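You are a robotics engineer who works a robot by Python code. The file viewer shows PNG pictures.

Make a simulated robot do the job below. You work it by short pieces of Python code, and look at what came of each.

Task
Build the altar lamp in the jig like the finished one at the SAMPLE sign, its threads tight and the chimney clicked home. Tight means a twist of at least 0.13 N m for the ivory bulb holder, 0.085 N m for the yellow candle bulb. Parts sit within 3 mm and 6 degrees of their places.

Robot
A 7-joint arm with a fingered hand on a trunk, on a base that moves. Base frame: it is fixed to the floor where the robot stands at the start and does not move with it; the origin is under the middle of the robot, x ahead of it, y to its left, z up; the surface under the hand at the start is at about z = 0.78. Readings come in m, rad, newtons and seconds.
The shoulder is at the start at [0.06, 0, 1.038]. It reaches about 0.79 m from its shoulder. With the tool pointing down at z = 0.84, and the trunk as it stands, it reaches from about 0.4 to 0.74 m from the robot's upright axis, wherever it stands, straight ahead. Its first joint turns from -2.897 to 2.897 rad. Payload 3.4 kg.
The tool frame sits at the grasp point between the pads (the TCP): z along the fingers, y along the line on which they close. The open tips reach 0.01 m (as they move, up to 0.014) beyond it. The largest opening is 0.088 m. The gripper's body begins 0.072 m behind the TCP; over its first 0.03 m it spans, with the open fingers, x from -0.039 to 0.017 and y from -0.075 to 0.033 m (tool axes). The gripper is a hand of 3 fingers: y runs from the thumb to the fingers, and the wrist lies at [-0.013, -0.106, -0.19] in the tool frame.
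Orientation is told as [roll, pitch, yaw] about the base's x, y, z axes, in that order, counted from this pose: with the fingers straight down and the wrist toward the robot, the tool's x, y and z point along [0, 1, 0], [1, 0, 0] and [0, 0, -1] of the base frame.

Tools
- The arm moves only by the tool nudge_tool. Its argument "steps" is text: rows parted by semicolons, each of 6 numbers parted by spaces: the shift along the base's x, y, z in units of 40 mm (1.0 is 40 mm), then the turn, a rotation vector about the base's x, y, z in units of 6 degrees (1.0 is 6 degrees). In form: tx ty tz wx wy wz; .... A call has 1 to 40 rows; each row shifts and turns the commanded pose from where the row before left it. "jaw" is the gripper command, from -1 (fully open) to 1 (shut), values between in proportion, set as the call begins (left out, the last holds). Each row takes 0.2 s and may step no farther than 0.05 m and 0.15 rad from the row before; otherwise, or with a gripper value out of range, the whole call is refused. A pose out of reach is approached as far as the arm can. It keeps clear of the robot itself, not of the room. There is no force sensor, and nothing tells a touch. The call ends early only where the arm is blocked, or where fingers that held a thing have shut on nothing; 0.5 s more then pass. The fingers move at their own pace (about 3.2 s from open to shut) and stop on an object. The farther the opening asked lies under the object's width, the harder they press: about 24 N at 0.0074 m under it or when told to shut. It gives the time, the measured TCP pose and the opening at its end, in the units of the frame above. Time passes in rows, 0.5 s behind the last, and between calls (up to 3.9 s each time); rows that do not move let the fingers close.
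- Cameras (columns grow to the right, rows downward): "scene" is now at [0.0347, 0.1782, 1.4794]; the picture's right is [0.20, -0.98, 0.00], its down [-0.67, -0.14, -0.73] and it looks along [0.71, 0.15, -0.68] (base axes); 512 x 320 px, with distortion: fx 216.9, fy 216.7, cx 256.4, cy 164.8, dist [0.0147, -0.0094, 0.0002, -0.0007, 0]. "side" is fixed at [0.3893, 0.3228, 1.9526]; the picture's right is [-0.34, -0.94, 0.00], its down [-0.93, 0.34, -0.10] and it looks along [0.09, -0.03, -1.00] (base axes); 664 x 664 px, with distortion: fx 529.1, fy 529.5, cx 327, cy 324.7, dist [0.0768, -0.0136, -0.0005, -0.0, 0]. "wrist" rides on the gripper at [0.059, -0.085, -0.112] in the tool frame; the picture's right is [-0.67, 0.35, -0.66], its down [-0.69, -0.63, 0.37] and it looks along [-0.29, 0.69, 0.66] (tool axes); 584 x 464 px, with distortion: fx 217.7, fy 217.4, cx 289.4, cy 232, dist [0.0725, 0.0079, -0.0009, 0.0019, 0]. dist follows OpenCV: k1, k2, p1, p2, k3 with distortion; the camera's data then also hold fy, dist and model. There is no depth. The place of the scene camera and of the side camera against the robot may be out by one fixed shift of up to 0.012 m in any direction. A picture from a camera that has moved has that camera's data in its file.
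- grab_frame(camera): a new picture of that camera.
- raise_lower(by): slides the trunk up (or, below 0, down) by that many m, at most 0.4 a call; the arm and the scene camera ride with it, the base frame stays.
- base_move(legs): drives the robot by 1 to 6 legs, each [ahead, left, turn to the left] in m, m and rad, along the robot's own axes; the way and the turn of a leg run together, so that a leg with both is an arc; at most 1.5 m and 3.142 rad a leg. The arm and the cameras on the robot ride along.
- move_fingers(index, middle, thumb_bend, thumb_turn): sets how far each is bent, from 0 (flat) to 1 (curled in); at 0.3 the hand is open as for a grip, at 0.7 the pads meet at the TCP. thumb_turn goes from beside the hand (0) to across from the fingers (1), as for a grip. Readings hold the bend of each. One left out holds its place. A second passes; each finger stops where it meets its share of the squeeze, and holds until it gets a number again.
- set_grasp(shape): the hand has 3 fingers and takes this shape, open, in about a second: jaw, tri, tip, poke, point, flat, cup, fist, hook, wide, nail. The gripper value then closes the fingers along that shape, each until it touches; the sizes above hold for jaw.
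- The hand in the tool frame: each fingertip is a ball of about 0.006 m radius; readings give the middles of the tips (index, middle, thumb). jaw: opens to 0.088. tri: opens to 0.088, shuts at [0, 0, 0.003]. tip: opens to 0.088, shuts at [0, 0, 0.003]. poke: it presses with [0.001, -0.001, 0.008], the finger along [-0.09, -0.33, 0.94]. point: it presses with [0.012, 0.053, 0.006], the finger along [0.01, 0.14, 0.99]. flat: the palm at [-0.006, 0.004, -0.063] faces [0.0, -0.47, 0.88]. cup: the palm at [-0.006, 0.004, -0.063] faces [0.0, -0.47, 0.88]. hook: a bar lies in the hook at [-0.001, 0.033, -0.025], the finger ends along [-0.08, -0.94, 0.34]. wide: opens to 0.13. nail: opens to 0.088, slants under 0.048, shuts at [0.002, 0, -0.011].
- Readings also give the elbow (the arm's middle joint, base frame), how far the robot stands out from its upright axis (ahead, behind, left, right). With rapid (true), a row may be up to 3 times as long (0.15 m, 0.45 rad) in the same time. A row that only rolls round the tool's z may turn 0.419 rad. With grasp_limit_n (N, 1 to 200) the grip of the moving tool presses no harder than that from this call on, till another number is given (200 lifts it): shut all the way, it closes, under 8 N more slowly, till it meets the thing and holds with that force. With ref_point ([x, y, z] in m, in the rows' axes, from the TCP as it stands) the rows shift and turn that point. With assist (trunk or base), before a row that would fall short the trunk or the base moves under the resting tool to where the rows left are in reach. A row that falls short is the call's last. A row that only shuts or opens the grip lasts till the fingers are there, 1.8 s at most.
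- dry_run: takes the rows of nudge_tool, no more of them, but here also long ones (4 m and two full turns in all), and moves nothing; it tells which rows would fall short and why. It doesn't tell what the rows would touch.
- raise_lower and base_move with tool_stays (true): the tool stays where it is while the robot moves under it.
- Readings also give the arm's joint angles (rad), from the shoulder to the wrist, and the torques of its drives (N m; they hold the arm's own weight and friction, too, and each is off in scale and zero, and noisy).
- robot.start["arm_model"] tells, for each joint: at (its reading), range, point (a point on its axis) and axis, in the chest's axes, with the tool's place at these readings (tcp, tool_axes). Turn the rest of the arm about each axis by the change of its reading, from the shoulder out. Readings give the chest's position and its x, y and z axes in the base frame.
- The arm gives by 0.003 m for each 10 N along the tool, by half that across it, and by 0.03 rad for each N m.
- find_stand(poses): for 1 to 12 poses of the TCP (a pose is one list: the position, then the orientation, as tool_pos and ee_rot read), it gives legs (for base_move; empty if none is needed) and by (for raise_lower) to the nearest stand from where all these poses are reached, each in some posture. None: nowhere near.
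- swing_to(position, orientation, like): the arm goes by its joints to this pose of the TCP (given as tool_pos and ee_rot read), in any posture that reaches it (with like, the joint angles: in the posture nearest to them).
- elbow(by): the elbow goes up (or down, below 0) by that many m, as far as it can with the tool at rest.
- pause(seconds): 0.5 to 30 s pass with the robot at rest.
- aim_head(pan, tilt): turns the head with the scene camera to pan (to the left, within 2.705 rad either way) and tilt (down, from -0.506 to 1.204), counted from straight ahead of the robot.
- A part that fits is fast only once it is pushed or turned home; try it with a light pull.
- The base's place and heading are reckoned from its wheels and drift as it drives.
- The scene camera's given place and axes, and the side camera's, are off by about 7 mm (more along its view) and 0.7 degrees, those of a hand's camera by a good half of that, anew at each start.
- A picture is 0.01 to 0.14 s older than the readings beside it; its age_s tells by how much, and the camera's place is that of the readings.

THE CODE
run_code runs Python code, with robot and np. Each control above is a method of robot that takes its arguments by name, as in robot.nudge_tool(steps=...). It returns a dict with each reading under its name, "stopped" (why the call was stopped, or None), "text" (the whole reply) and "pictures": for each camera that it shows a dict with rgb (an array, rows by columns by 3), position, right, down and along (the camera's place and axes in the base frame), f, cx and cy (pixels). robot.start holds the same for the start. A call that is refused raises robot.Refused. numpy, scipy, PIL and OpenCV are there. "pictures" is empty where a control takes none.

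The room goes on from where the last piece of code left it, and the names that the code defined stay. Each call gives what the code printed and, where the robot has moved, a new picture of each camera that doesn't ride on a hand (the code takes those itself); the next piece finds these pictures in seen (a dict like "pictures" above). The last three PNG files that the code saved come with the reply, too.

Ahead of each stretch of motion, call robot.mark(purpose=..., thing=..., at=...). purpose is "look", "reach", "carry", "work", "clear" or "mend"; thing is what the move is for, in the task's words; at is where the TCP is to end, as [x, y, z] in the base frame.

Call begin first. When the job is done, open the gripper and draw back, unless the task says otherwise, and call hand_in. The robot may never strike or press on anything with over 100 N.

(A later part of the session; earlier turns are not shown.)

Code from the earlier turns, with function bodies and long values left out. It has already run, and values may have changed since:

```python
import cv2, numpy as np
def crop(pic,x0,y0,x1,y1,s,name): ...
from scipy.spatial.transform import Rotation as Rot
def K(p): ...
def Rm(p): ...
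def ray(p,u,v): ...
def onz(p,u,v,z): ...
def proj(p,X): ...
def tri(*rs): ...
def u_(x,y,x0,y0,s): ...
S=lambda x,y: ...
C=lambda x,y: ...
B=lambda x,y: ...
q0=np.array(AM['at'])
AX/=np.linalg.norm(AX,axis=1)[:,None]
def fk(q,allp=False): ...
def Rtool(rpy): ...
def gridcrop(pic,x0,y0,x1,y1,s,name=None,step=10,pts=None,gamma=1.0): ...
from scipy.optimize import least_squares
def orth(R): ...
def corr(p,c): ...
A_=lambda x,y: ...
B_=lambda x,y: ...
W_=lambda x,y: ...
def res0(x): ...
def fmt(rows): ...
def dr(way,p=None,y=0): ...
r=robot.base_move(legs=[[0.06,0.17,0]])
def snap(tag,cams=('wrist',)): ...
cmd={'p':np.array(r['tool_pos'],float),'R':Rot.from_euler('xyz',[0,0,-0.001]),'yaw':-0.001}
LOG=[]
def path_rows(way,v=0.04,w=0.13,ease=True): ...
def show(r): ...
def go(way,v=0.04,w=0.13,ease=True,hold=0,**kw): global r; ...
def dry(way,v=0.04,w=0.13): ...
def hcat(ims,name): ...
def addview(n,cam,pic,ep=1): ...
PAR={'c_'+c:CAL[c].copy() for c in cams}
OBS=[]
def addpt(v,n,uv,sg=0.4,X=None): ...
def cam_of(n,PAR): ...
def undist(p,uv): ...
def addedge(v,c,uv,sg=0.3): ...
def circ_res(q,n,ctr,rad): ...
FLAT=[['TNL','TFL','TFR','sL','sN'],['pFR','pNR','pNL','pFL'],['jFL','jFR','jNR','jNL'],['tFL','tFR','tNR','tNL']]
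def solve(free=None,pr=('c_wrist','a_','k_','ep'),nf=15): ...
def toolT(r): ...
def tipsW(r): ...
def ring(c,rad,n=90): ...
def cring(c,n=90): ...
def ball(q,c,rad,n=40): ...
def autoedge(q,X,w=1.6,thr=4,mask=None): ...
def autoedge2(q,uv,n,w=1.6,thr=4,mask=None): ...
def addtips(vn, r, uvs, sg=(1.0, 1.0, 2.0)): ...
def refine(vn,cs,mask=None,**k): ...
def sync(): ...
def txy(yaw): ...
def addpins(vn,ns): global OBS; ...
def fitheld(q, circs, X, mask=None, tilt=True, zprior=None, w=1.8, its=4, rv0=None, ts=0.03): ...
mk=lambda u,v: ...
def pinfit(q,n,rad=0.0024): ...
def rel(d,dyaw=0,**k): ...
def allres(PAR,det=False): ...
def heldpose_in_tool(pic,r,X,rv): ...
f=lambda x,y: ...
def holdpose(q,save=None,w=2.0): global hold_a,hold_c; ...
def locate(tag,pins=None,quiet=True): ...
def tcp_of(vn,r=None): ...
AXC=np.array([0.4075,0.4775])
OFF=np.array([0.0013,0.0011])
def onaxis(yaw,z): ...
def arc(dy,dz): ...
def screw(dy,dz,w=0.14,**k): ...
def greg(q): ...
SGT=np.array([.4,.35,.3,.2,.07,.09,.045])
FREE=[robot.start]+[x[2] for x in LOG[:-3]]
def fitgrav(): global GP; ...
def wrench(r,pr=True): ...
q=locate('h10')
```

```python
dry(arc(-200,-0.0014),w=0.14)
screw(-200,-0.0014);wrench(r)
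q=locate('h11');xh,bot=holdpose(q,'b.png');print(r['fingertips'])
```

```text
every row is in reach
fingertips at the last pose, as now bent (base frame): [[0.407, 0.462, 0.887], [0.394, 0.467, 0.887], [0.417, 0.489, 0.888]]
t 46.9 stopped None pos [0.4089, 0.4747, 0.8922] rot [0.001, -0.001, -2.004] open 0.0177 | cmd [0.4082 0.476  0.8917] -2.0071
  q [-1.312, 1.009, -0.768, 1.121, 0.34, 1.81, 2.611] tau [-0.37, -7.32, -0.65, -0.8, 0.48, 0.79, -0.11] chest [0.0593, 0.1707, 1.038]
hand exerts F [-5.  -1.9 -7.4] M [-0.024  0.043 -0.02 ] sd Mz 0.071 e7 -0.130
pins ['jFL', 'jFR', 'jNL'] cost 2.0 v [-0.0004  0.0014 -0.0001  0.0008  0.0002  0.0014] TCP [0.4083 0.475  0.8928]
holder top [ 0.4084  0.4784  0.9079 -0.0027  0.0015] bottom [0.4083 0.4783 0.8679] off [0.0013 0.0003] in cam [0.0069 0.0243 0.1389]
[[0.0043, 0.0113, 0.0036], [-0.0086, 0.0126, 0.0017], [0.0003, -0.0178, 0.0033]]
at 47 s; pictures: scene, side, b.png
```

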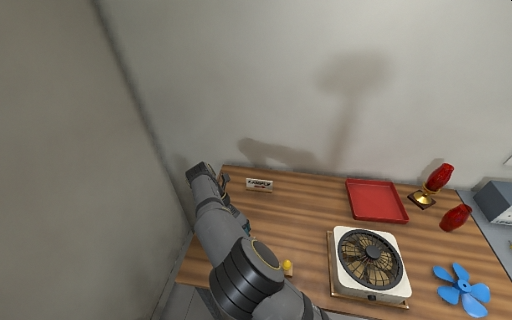

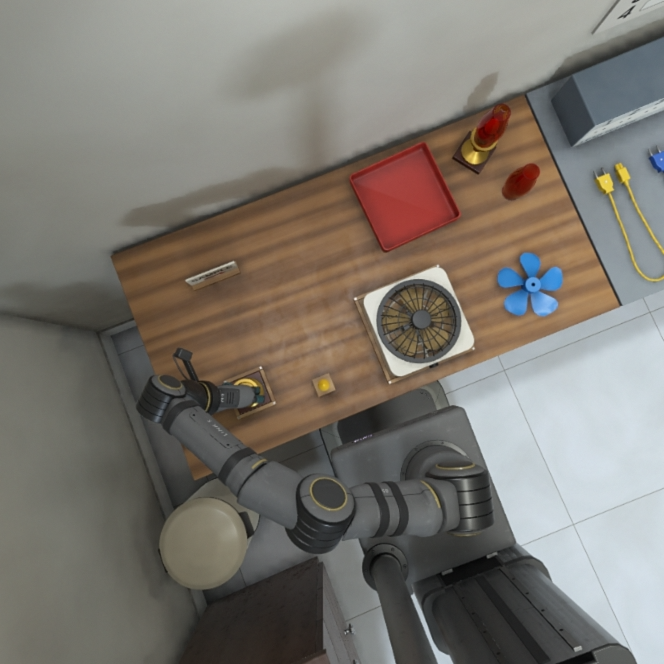

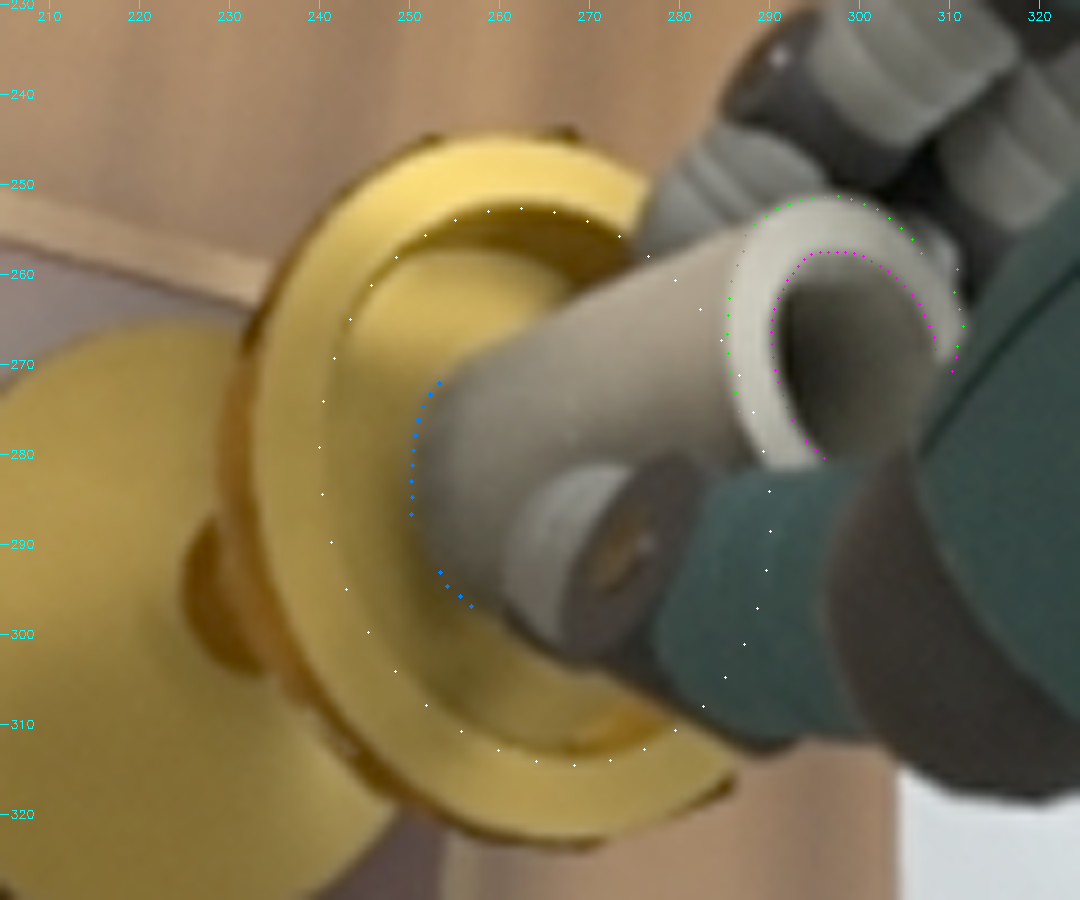

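```python
def lampaxis(q,mask=lambda u,v:u<228 or v>328):
    k=PAR['k_foot'];x=PAR['a_lamp'].copy()
    for it in range(3):
        e=autoedge(q,ring(np.r_[x,k[0]],k[1],90),w=1.5,mask=mask);n=undist(q,e)
        x=least_squares(lambda x:circ_res(q,n,np.r_[x,k[0]],k[1]),x,x_scale=.001,loss='soft_l1',f_scale=.3).x
    return x
def holdz(q,z0,ax=None,save=None):
    ax=np.array([0.4074,0.4778]) if ax is None else ax
    dv=ax-q['position'][:2];dv/=np.linalg.norm(dv);sv=np.array([-dv[1],dv[0]])
    x=np.array([z0,0.])
    for it in range(4):
        c=np.r_[ax+x[1]*sv,x[0]];uc,vc=proj(q,c)[0]
        E=[autoedge(q,ring(c,0.0125,72),w=1.6,mask=lambda u,v:v<vc-6 and u>uc-10),autoedge(q,ring(c,0.0084,72),w=1.6,mask=lambda u,v:v<min(vc+8,276) and(u<uc or v<vc-3))]
        N=[undist(q,e) for e in E]
        s=least_squares(lambda x:np.concatenate([circ_res(q,n,np.r_[ax+x[1]*sv,x[0]],rr) for n,rr in zip(N,(.0125,.0084))]),x,x_scale=.001,loss='soft_l1',f_scale=.3);x=s.x
    if save: gridcrop(q,205,225,325,330,9,save,gamma=0.7,pts=E+[proj(q,ring(np.r_[ax+x[1]*sv,x[0]-.04],.0123,30))])
    return x
for t in('h8','h9','h10','h11'):
    q=cam_of(t,PAR);a=lampaxis(q);print(t,a,holdz(q,0.9085),holdz(q,0.9085,a),tcp_of(t)[0])
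```

```text
h8 [0.4074 0.4783] [ 0.9085 -0.0002] [0.9082 0.0003] [0.4066 0.4769 0.896 ]
h9 [0.4074 0.4782] [ 0.9084 -0.0002] [0.9082 0.0001] [0.4066 0.4761 0.8951]
h10 [0.4072 0.4777] [0.9075 0.0001] [ 0.9077 -0.    ] [0.4062 0.4779 0.8945]
h11 [0.4075 0.4782] [0.9068 0.0001] [0.907  0.0003] [0.4083 0.475  0.8928]
at 47 s; pictures: none, as the robot has not moved
```

```python
def unwind(Y,z,jaw,w=0.27,wait=2,check=False):
    global r
    p=cmd['p'].copy();y0=cmd['yaw'];mid=np.r_[AXC,z];end=np.array(onaxis(Y,z)[:3]);dy=np.radians(Y)-y0
    n=int(np.ceil(abs(dy)/w))-2
    wt=np.r_[1/3,2/3,np.ones(max(n,0)),2/3,1/3];wt=wt/wt.sum()*dy
    rows=[np.r_[0,0,z-p[2],0,0,0]]+[np.r_[0,0,1e-5*(-1)**i,0,0,0] for i in range(wait)]
    for i,a in enumerate(wt):
        t=np.r_[(mid-p)[:2],0] if i==0 else (end-mid if i==len(wt)-1 else np.zeros(3))
        rows.append(np.r_[t,0,0,a])
    if check:
        t=robot.dry_run(steps=fmt(rows))['text'];print(t);assert t.startswith('every')
    r=robot.nudge_tool(steps=fmt(rows),jaw=jaw)
    cmd['p']=end;cmd['yaw']=np.radians(Y);LOG.append((cmd['p'].copy(),cmd['yaw'],r));show(r)
    assert r['stopped'] is None
    FREE.append(r)
AXC=np.array([0.4074,0.4777])
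unwind(200,0.8955,0.05,check=True)
q=locate('h12');a=lampaxis(q);print(a,holdz(q,0.907,a,'b.png'))
```

```text
every row is in reach
fingertips at the last pose, as now bent (base frame): [[0.398, 0.467, 0.89], [0.391, 0.48, 0.891], [0.424, 0.482, 0.89]]
t 53.1 stopped None pos [0.4073, 0.4753, 0.8943] rot [0.003, -0.002, -2.792] open 0.0415 | cmd [0.4068 0.4761 0.8955] 3.4907
  q [-0.271, 1.1, 0.953, 1.089, -0.405, 1.801, -2.382] tau [-0.28, -11.57, 3.66, -2.25, 0.18, 0.42, -0.04] chest [0.0595, 0.1705, 1.0381]
pins ['jFL', 'jFR'] cost 3.5 v [-0.0015  0.0014 -0.0003  0.0008  0.0007  0.0014] TCP [0.4075 0.4764 0.894 ]
[0.4076 0.4776] [0.9075 0.0002]
at 53 s; pictures: scene, side, b.png
```

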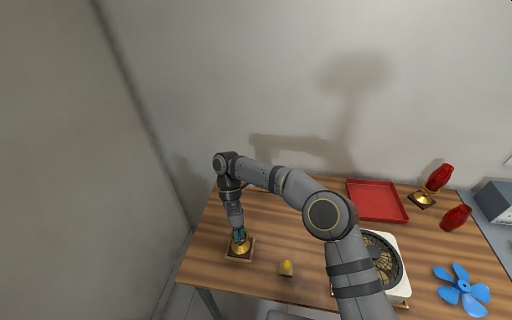

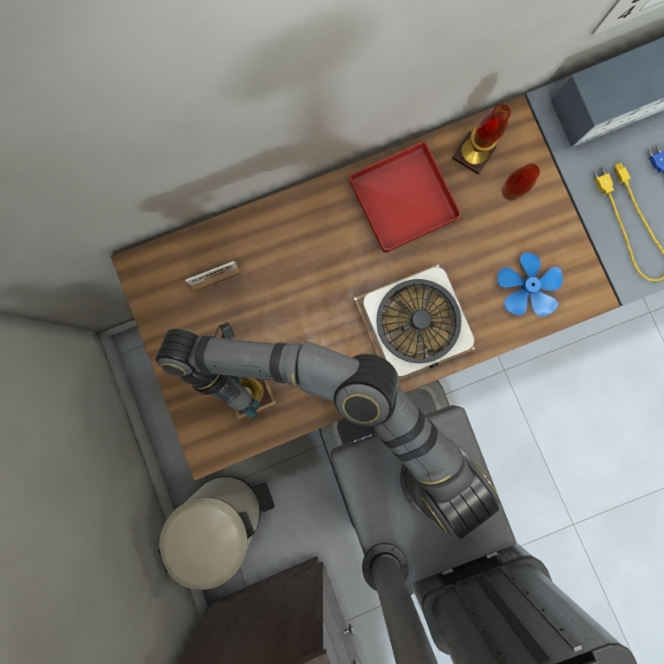

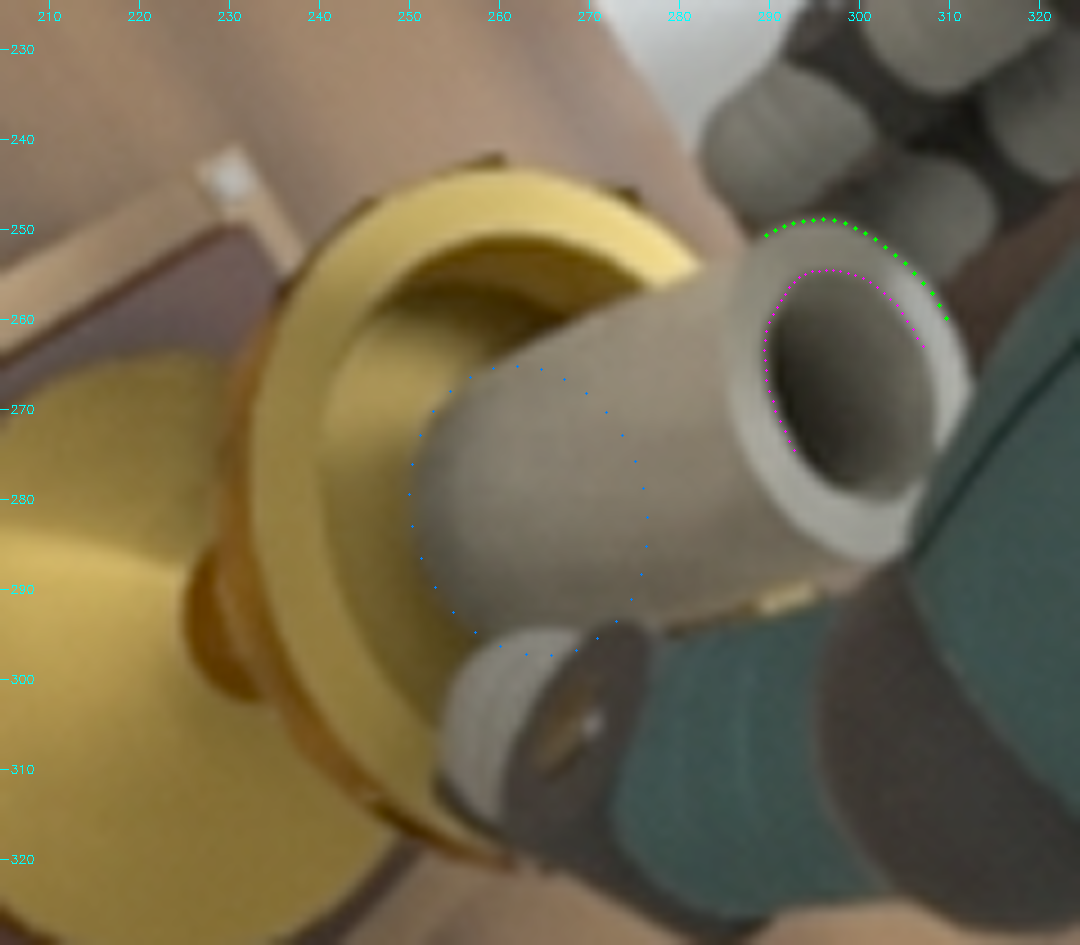

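```python
def stroke(dy,dz,pre=0.0,w=0.148,lim=14,close=True):
    global r
    way=arc(dy,dz)
    for x in way:x[2]-=pre
    rows,end=path_rows(way,w=w)
    if close: rows=[np.zeros(6)]+rows
    r=robot.nudge_tool(steps=fmt(rows),jaw=1,grasp_limit_n=lim)
    cmd['p']=end[:3].copy();cmd['yaw']=end[3];LOG.append((cmd['p'].copy(),cmd['yaw'],r));show(r);wrench(r)
    assert r['stopped'] is None
stroke(-320,-0.0014,pre=0.0015)
q=locate('h13');a=lampaxis(q);print(a,holdz(q,0.906,a,'b.png'),r['fingertips'])
```

```text
t 62.8 stopped None pos [0.4079, 0.4755, 0.8928] rot [0.002, -0.003, -2.094] open 0.0162 | cmd [0.408  0.4761 0.8926] -2.0944
  q [-1.347, 1.084, -0.92, 1.089, 0.497, 1.876, 2.616] tau [-0.41, -10.13, -2.95, -1.56, -0.11, 0.07, -0.06] chest [0.059, 0.1696, 1.037]
hand exerts F [-0.7 -0.7 -3.5] M [ 0.085 -0.017  0.045] sd Mz 0.071 e7 -0.082
pins ['jFL', 'jFR', 'jNL'] cost 3.4 v [-0.0018  0.0011  0.0002  0.0005  0.0008  0.0007] TCP [0.4078 0.4756 0.8926]
[0.4078 0.4779] [0.9059 0.0001] [[0.0061, 0.0106, 0.004], [-0.0087, 0.0127, 0.0026], [0.0001, -0.0169, 0.0024]]
at 63 s; pictures: scene, side, b.png
```

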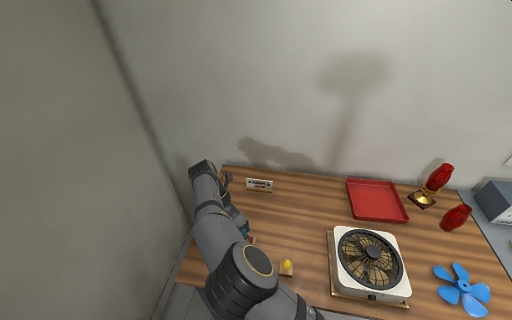

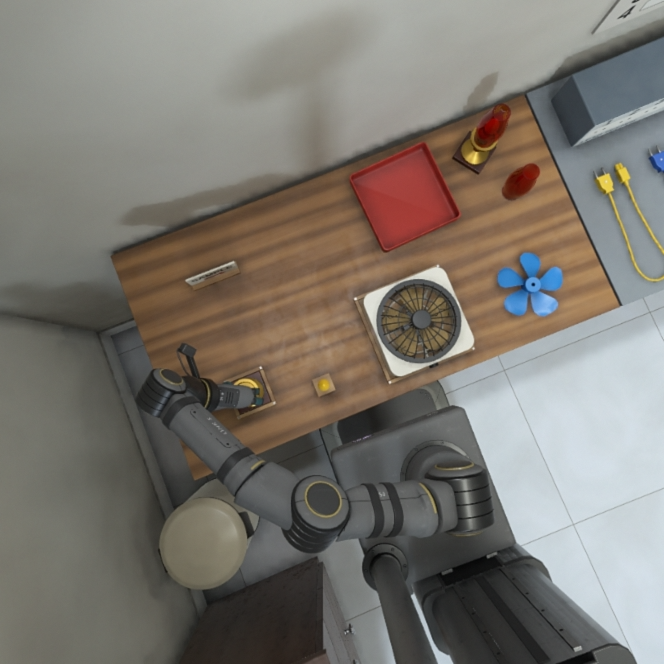

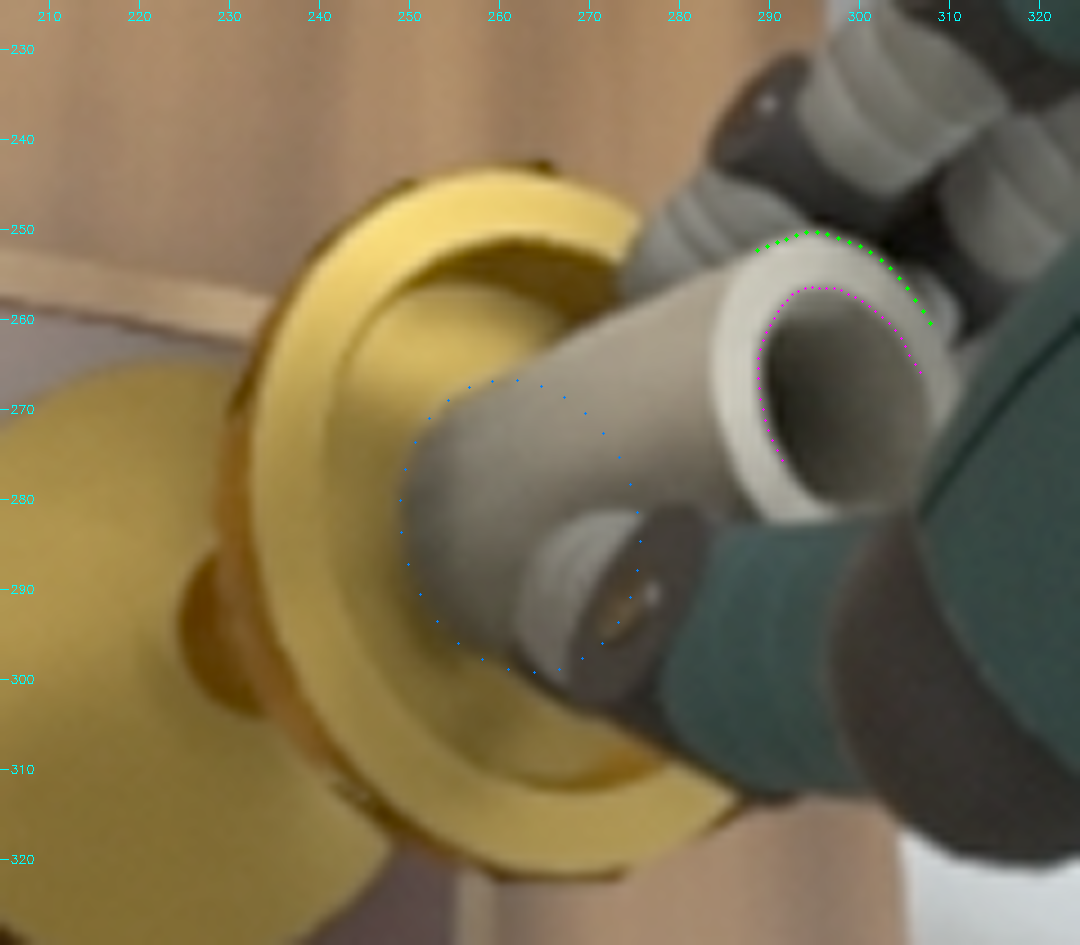

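```python
unwind(200,0.8945,0.08,wait=1)
q=locate('h14',['jFL','jFR','jNR']);a=lampaxis(q);print(a,holdz(q,0.906,a))
stroke(-320,-0.0013,pre=0.0015)
q=locate('h15');a=lampaxis(q);print(a,holdz(q,0.9047,a,'b.png'),r['fingertips'])
```

```text
t 68.9 stopped None pos [0.4058, 0.4746, 0.8945] rot [0.001, -0.003, -2.793] open 0.0404 | cmd [0.4068 0.4761 0.8945] 3.4907
  q [-0.311, 1.04, 0.834, 1.101, -0.311, 1.777, -2.436] tau [0.58, -11.58, 3.38, -2.75, 0.21, 0.4, -0.04] chest [0.0595, 0.1694, 1.0368]
pins ['jFL', 'jFR', 'jNR'] cost 2.4 v [-0.0015  0.001   0.      0.0007  0.0004  0.0009] TCP [0.4071 0.4749 0.8936]
[0.4079 0.4776] [0.9058 0.0004]
t 79.0 stopped None pos [0.4084, 0.4739, 0.8918] rot [-0.001, -0.002, -2.096] open 0.0154 | cmd [0.408  0.4761 0.8917] -2.0944
  q [-1.347, 1.08, -0.915, 1.098, 0.492, 1.869, 2.618] tau [-0.55, -9.78, -2.09, -2.18, 0.34, 0.81, -0.06] chest [0.0594, 0.1696, 1.0374]
hand exerts F [-3.6  0.5 -2.2] M [ 0.004  0.059 -0.07 ] sd Mz 0.071 e7 -0.080
pins ['jFL', 'jFR', 'jNL'] cost 2.0 v [-0.0013  0.0008  0.0007  0.0005  0.0006  0.0004] TCP [0.4083 0.4746 0.8919]
[0.407 0.478] [0.9044 0.    ] [[0.0059, 0.0104, 0.0023], [-0.0089, 0.0139, 0.0027], [0.0, -0.0168, 0.0024]]
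at 79 s; pictures: scene, side, b.png
```

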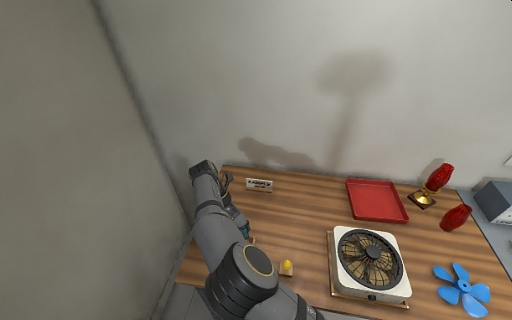

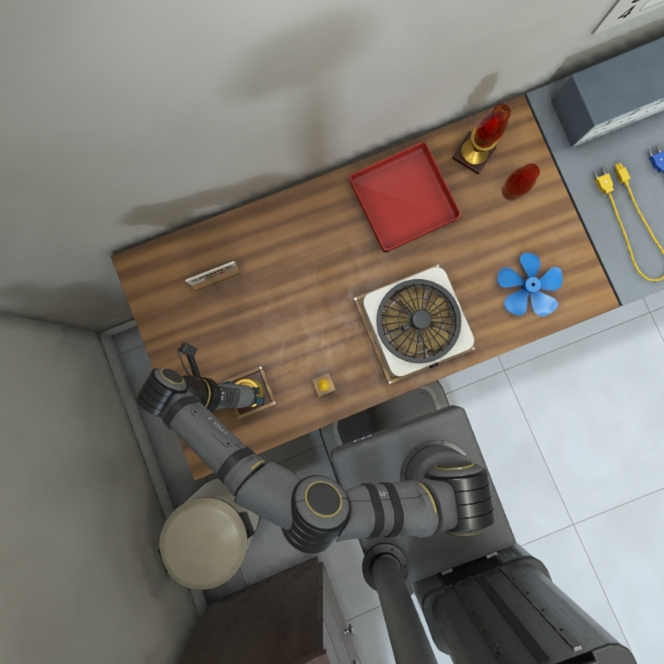

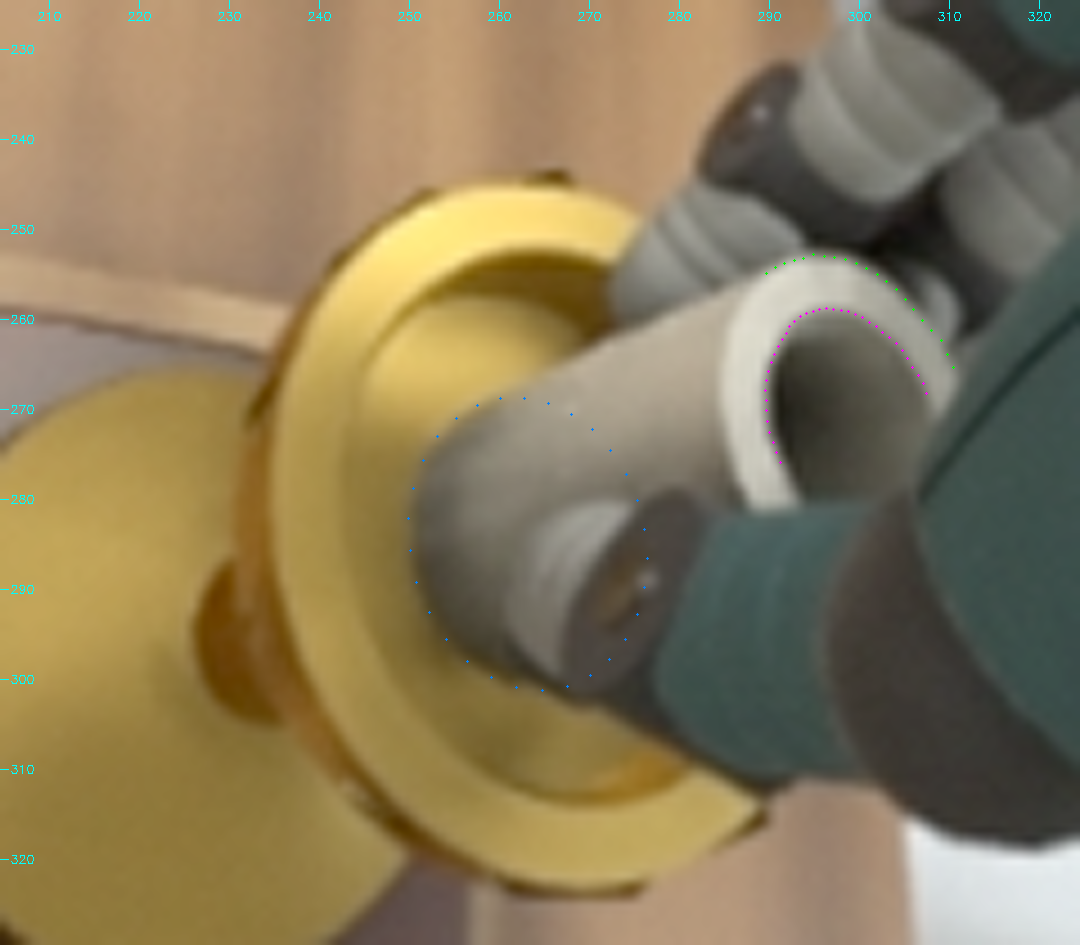

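```python
AXC=np.array([0.4076,0.4783])
unwind(200,0.8935,0.08,wait=1)
q=locate('h16',['jFL','jFR','jNR']);a=lampaxis(q);print(a,holdz(q,0.9044,a))
stroke(-320,-0.0013,pre=0.0015)
q=locate('h17');a=lampaxis(q);print(a,holdz(q,0.903,a,'b.png'),r['fingertips'])
```

```text
t 85.0 stopped None pos [0.4069, 0.4765, 0.8949] rot [-0.004, -0.002, -2.786] open 0.0412 | cmd [0.407  0.4767 0.8935] 3.4907
  q [-0.3, 1.059, 0.873, 1.093, -0.34, 1.785, -2.428] tau [-0.17, -11.03, 3.07, -2.92, 0.13, 0.44, -0.05] chest [0.0595, 0.1694, 1.0375]
pins ['jFL', 'jFR', 'jNR'] cost 4.2 v [-0.002   0.0015  0.      0.0008  0.0006  0.0004] TCP [0.4074 0.4764 0.8944]
[0.4072 0.4777] [0.9046 0.0002]
t 95.0 stopped None pos [0.4081, 0.4753, 0.8931] rot [0.003, -0.005, -2.092] open 0.0194 | cmd [0.4082 0.4767 0.8907] -2.0944
  q [-1.349, 1.073, -0.904, 1.098, 0.482, 1.866, 2.625] tau [0.85, -10.59, -3.57, -2.16, -0.43, 1.01, 0.05] chest [0.0593, 0.1709, 1.0373]
hand exerts F [-1.7 -1.9  1. ] M [ 0.016  0.085 -0.09 ] sd Mz 0.070 e7 0.034
pins ['jFL', 'jFR'] cost 1.0 v [-0.0006  0.0008 -0.0001  0.0006  0.0003  0.0009] TCP [0.4068 0.4762 0.8927]
[0.4069 0.4779] [0.9045 0.0004] [[0.0061, 0.0129, 0.003], [-0.009, 0.0147, 0.0028], [-0.0006, -0.0161, 0.0021]]
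at 95 s; pictures: scene, side, b.png
```

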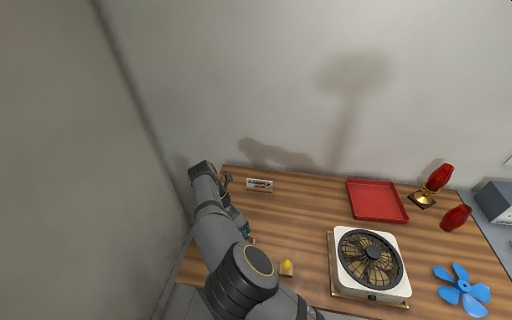

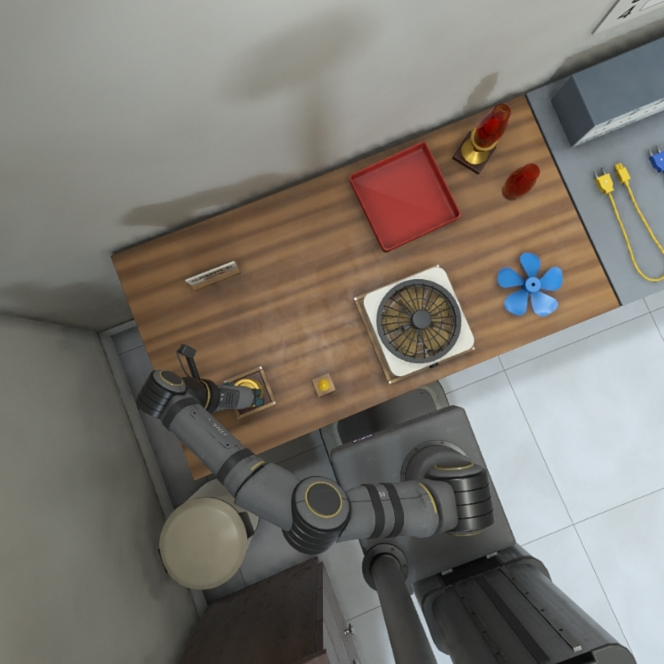

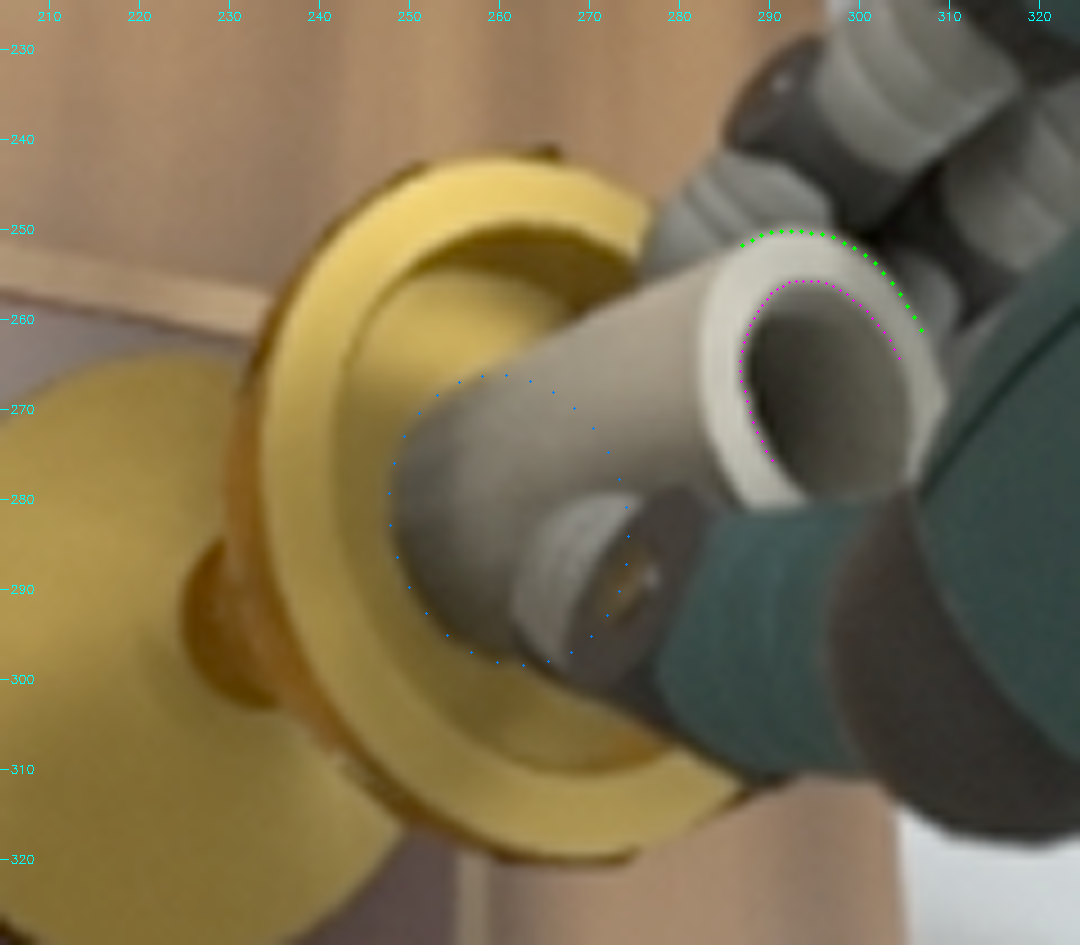

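```python
def gray(q): return cv2.GaussianBlur(cv2.cvtColor(q['rgb'],cv2.COLOR_RGB2GRAY).astype(np.float32),(0,0),0.7)
for t in ('h11','h13','h15','h17'):
    q=cam_of(t,PAR);print(t,[(n,pinfit(q,n),proj(q,PAR['p_'+n])[0]) for n in ('jNL',)])
q=cam_of('h17',PAR)
gridcrop(q,0,0,584,464,2,'a.png',20,pts=[proj(q,[PAR['p_'+n] for n in FLAT[2]+FLAT[1]+['bulb','hub']]),proj(q,cring('foot')),proj(q,cring('rimo2'))])
hcat([gridcrop(cam_of(t,PAR),215,235,320,330,5,gamma=.7) for t in('h13','h15','h17')],'b.png')
```

```text
h11 [('jNL', (array([253.1109, 349.4318]), 0.0023, 35), array([253.1178, 349.3632]))]
h13 [('jNL', (array([256.4886, 344.3674]), 0.0023, 37), array([256.4781, 344.2744]))]
h15 [('jNL', (array([257.325, 345.326]), 0.0023, 41), array([257.3491, 345.3491]))]
h17 [('jNL', (array([255.6148, 344.1211]), 0.0023, 36), array([255.7089, 343.8966]))]
at 95 s; pictures: a.png, b.png
```

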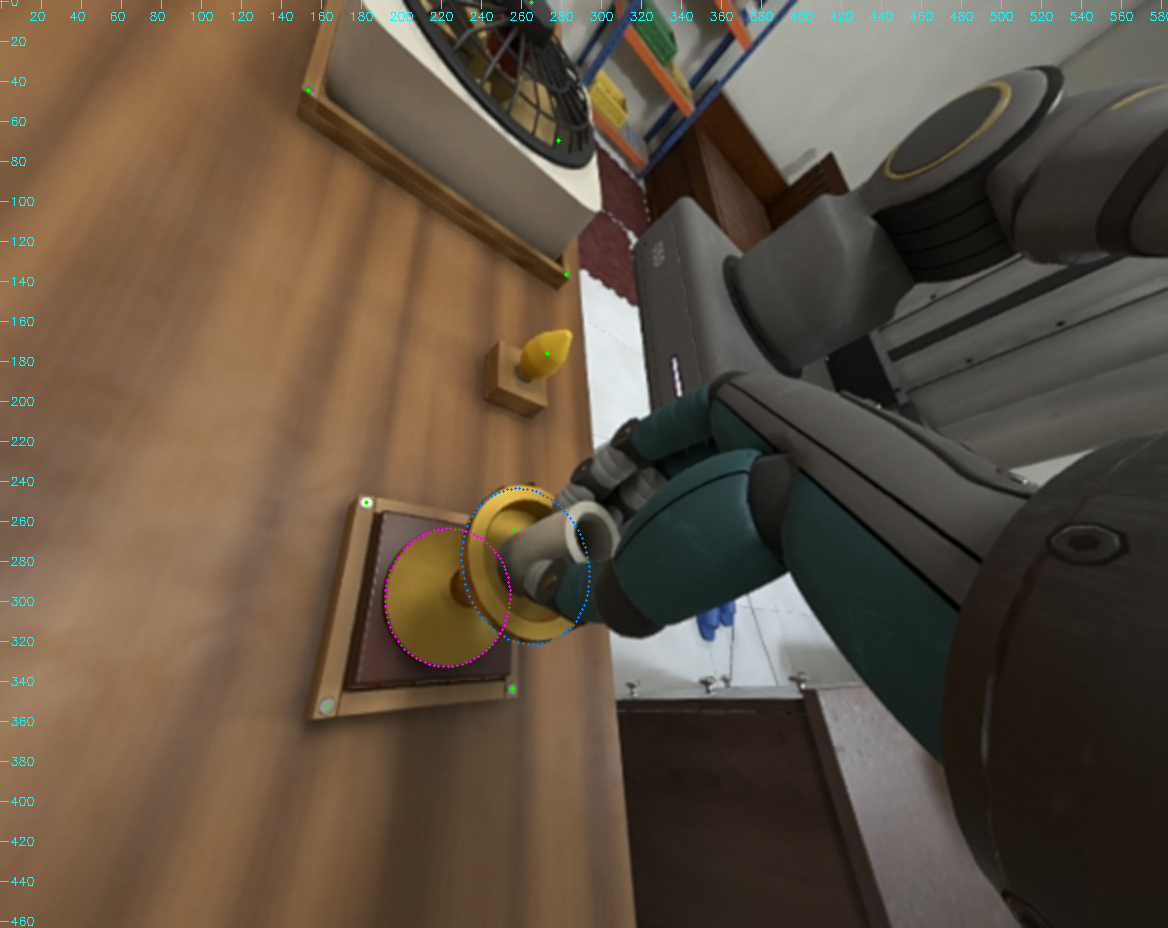

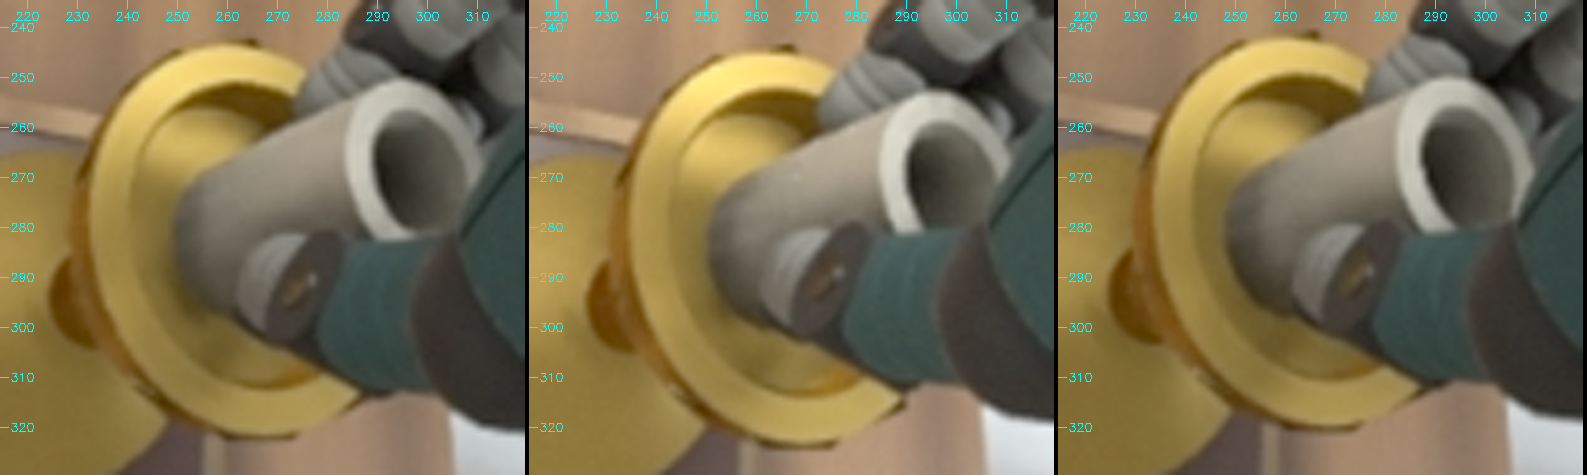

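```python
def relocate(tag,pins):
    for it in range(2):
        q=cam_of(tag,PAR)
        for n in pins:
            o=pinfit(q,n)
            OBS[:]=[x for x in OBS if not(x[0]==tag and x[1]==n)]
            if o is not None and 0.0018<o[1]<0.0028: addpt(tag,n,o[0],0.2)
        ob=[x for x in OBS if x[0]==tag]
        def rs(x):
            d=dict(PAR);d['v_'+tag]=x;q=cam_of(tag,d)
            return np.concatenate([(proj(q,PAR['p_'+o[1]])[0]-o[2])/o[3] for o in ob]+[x/np.repeat([.0012,.0025],3)])
        s=least_squares(rs,PAR['v_'+tag],x_scale=.001);PAR['v_'+tag]=s.x
    return cam_of(tag,PAR)
relocate('h17',['jFL','jFR','jNL'])
mc=lambda u,v:(u<272 and v<258) or u<246 or (v>305 and u<276)
for t in('h5','h6','h7','h8','h9','h10','h11','h12','h13','h14','h15','h16','h17'):
    q=cam_of(t,PAR);m=mc if t not in('h12','h14','h16') else (lambda u,v:(u<272 and v<258) or u<250)
    if t=='h5':m=lambda u,v:u<250 or v<258
    x,sg,E=fitheld(q,[(0,.0228),(0,.0286)],np.r_[PAR['a_cup2'],.872],m,tilt=False,w=2.5)
    x2,sg,E=fitheld(q,[(0,.0228),(0,.0286)],x[:3],m,tilt=False,w=1.5,zprior=(.8712,1e-5))
    a=lampaxis(q)
    print(t,'cup free',x[:3],'cup@z',x2[:2],'foot',a,'hold',holdz(q,0.906,a) if t not in('h5','h6','h7') else '')
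q=cam_of('h17',PAR)
hcat([gridcrop(cam_of(t,PAR),150,235,300,365,5,gamma=.7) for t in('h13','h17')],'b.png')
```

```text
h5 cup free [0.4081 0.4776 0.8717] cup@z [0.4079 0.4777] foot [0.4076 0.4779] hold 
h6 cup free [0.408  0.4772 0.8725] cup@z [0.4074 0.4777] foot [0.4074 0.4779] hold 
h7 cup free [0.4079 0.4775 0.8722] cup@z [0.4075 0.4778] foot [0.4074 0.4779] hold 
h8 cup free [0.4075 0.478  0.8716] cup@z [0.4074 0.4781] foot [0.4074 0.4783] hold [0.9082 0.0003]
h9 cup free [0.4075 0.4778 0.8716] cup@z [0.4074 0.478 ] foot [0.4074 0.4782] hold [0.9082 0.0001]
h10 cup free [0.4076 0.4764 0.8735] cup@z [0.4083 0.4776] foot [0.4072 0.4777] hold [ 0.9077 -0.    ]
h11 cup free [0.4078 0.4772 0.8716] cup@z [0.4076 0.4771] foot [0.4075 0.4782] hold [0.907  0.0003]
h12 cup free [0.4077 0.4772 0.872 ] cup@z [0.4072 0.4772] foot [0.4076 0.4776] hold [0.9075 0.0002]
h13 cup free [0.408  0.4773 0.872 ] cup@z [0.4077 0.477 ] foot [0.4078 0.4779] hold [0.9059 0.0001]
h14 cup free [0.408  0.4771 0.8718] cup@z [0.4076 0.4771] foot [0.4079 0.4776] hold [0.9058 0.0004]
h15 cup free [0.4071 0.4772 0.8716] cup@z [0.4069 0.4771] foot [0.407 0.478] hold [0.9044 0.    ]
h16 cup free [0.4071 0.477  0.8717] cup@z [0.4068 0.477 ] foot [0.4072 0.4777] hold [0.9046 0.0002]
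h17 cup free [0.4066 0.4764 0.8724] cup@z [0.406 0.476] foot [0.4069 0.4778] hold [0.9045 0.0004]
at 95 s; pictures: b.png
```

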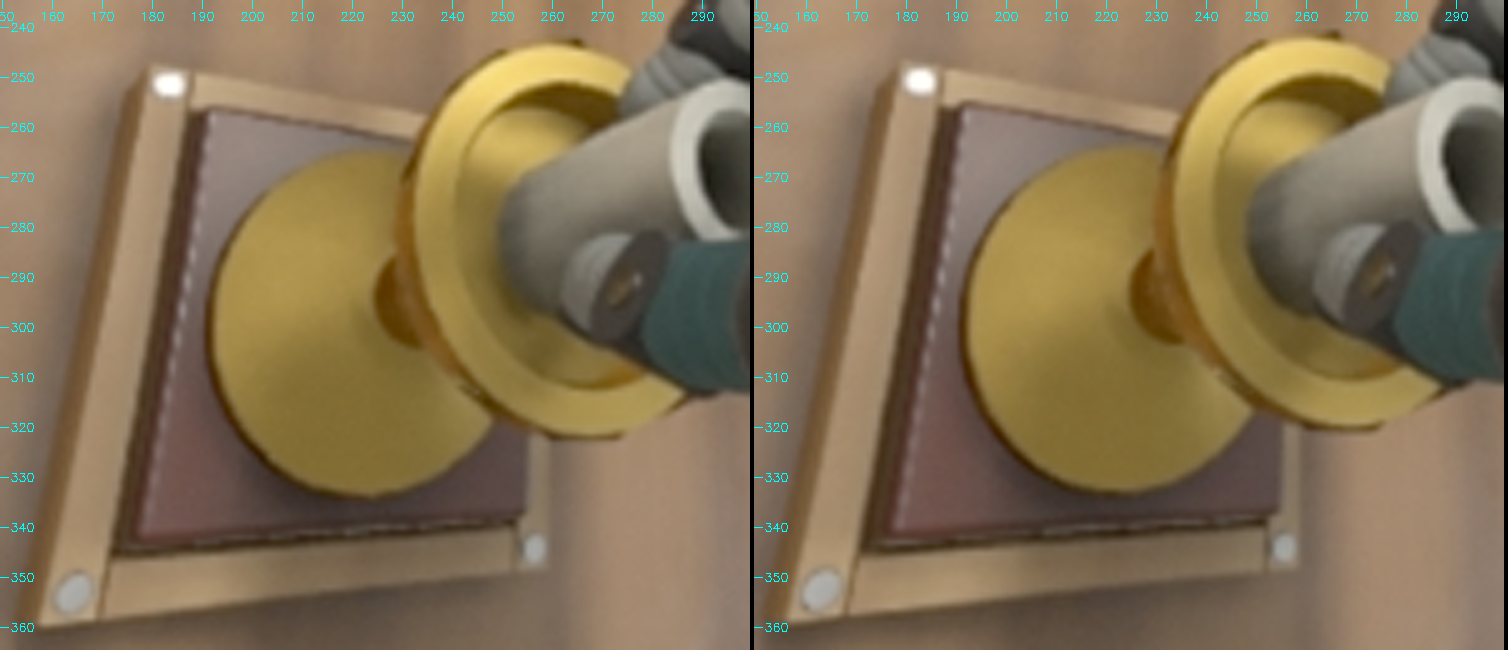

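```python
unwind(200,0.8915,0.08,wait=1)
q=locate('h18',['jFL','jFR','jNR']);a=lampaxis(q);print(a,holdz(q,0.903,a,'b.png'))
m=lambda u,v:(u<272 and v<258) or u<248
print(fitheld(q,[(0,.0228),(0,.0286)],np.r_[PAR['a_cup2'],.872],m,tilt=False,w=2.5)[0])
```

```text
t 102.0 stopped None pos [0.4068, 0.4771, 0.8924] rot [0.001, -0.003, -2.789] open 0.0405 | cmd [0.407  0.4767 0.8915] 3.4907
  q [-0.293, 1.07, 0.892, 1.093, -0.358, 1.789, -2.412] tau [-0.18, -10.92, 3.18, -2.96, 0.15, 0.45, -0.06] chest [0.0599, 0.1701, 1.0362]
pins ['jFL', 'jFR', 'jNR'] cost 1.5 v [-0.001   0.0006  0.0005  0.0007  0.0001  0.0008] TCP [0.4067 0.4765 0.8921]
[0.4074 0.4777] [0.903  0.0002]
[ 0.4074  0.477   0.8718 -0.      0.    ]
at 102 s; pictures: scene, side, b.png
```

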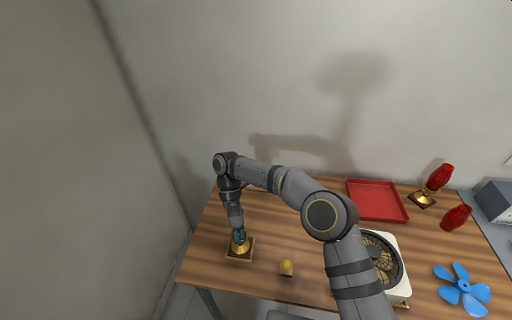

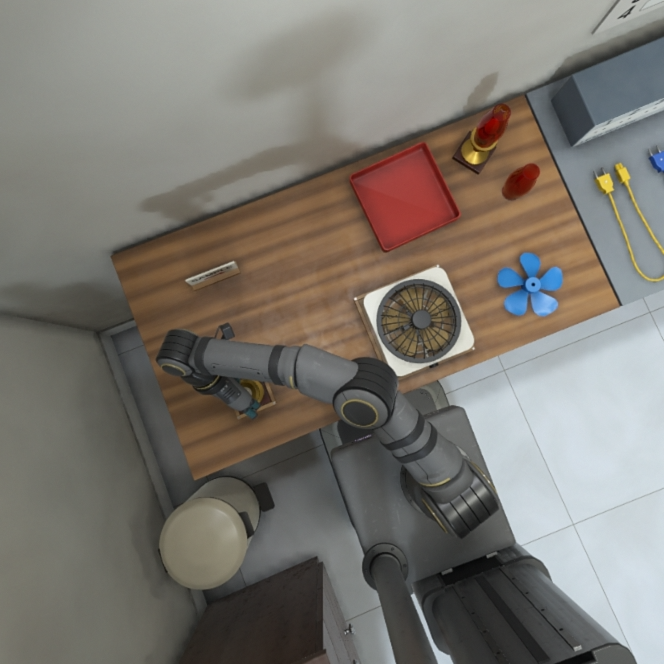

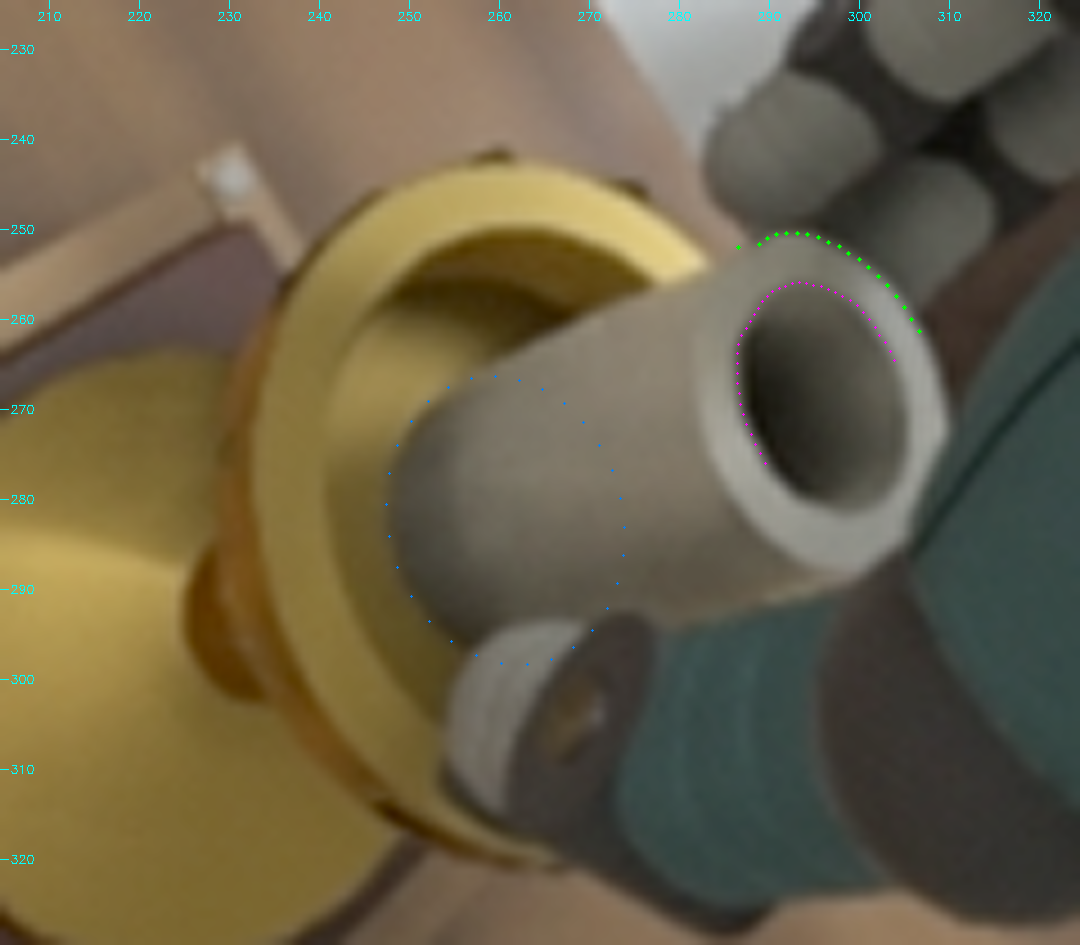

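```python
fitgrav()
def baseang(q):
    # turn of the square plinth in the jig, from its dark edges
    pins=np.array([PAR['p_'+n] for n in FLAT[2]]);c=pins.mean(0);e=(pins[0]+pins[1]-pins[2]-pins[3]);e/=np.linalg.norm(e);f=np.cross([0,0,1],e)
    g=np.linspace(-.05,.05,500);gx,gy=np.meshgrid(g,g)
    W=c+[0,0,0.003]-gy.reshape(-1,1)*e-gx.reshape(-1,1)*f;uv=proj(q,W).reshape(500,500,2).astype(np.float32)
    return (255*(cv2.remap(q['rgb'],uv[...,0],uv[...,1],cv2.INTER_CUBIC)/255.)**0.7).astype(np.uint8)
stroke(-160,-0.0007,pre=0.002)
q=locate('h19');a=lampaxis(q);print(a,holdz(q,0.9025,a,'b.png'),r['fingertips'])
hcat([baseang(cam_of(t,PAR)) for t in('cover','h19')],'a.png')
```

```text
resid [0.3433 0.3274 0.2198 0.1967 0.0627 0.0787 0.0455]
t 108.2 stopped None pos [0.4069, 0.479, 0.8922] rot [0.004, 0.0, 0.701] open 0.0183 | cmd [0.4076 0.48   0.8888] 0.6981
  q [-1.203, 0.192, -0.401, 2.217, -0.002, 0.105, 0.134] tau [1.6, -4.74, -2.07, -2.91, -0.29, -0.14, -0.11] chest [0.0582, 0.1705, 1.0363]
hand exerts F [ 2.5 -2.8 -1.8] M [-0.058  0.033 -0.009] sd Mz 0.096 e7 -0.121
pins ['jNR', 'jNL'] cost 1.1 v [-0.0012 -0.0002 -0.0004 -0.0002  0.0004  0.0004] TCP [0.4071 0.478  0.8921]
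[0.4077 0.4777] [ 0.9042 -0.0021] [[0.0049, 0.013, 0.0028], [-0.0087, 0.0142, 0.0037], [0.0001, -0.0162, 0.0023]]
at 108 s; pictures: scene, side, b.png, a.png
```

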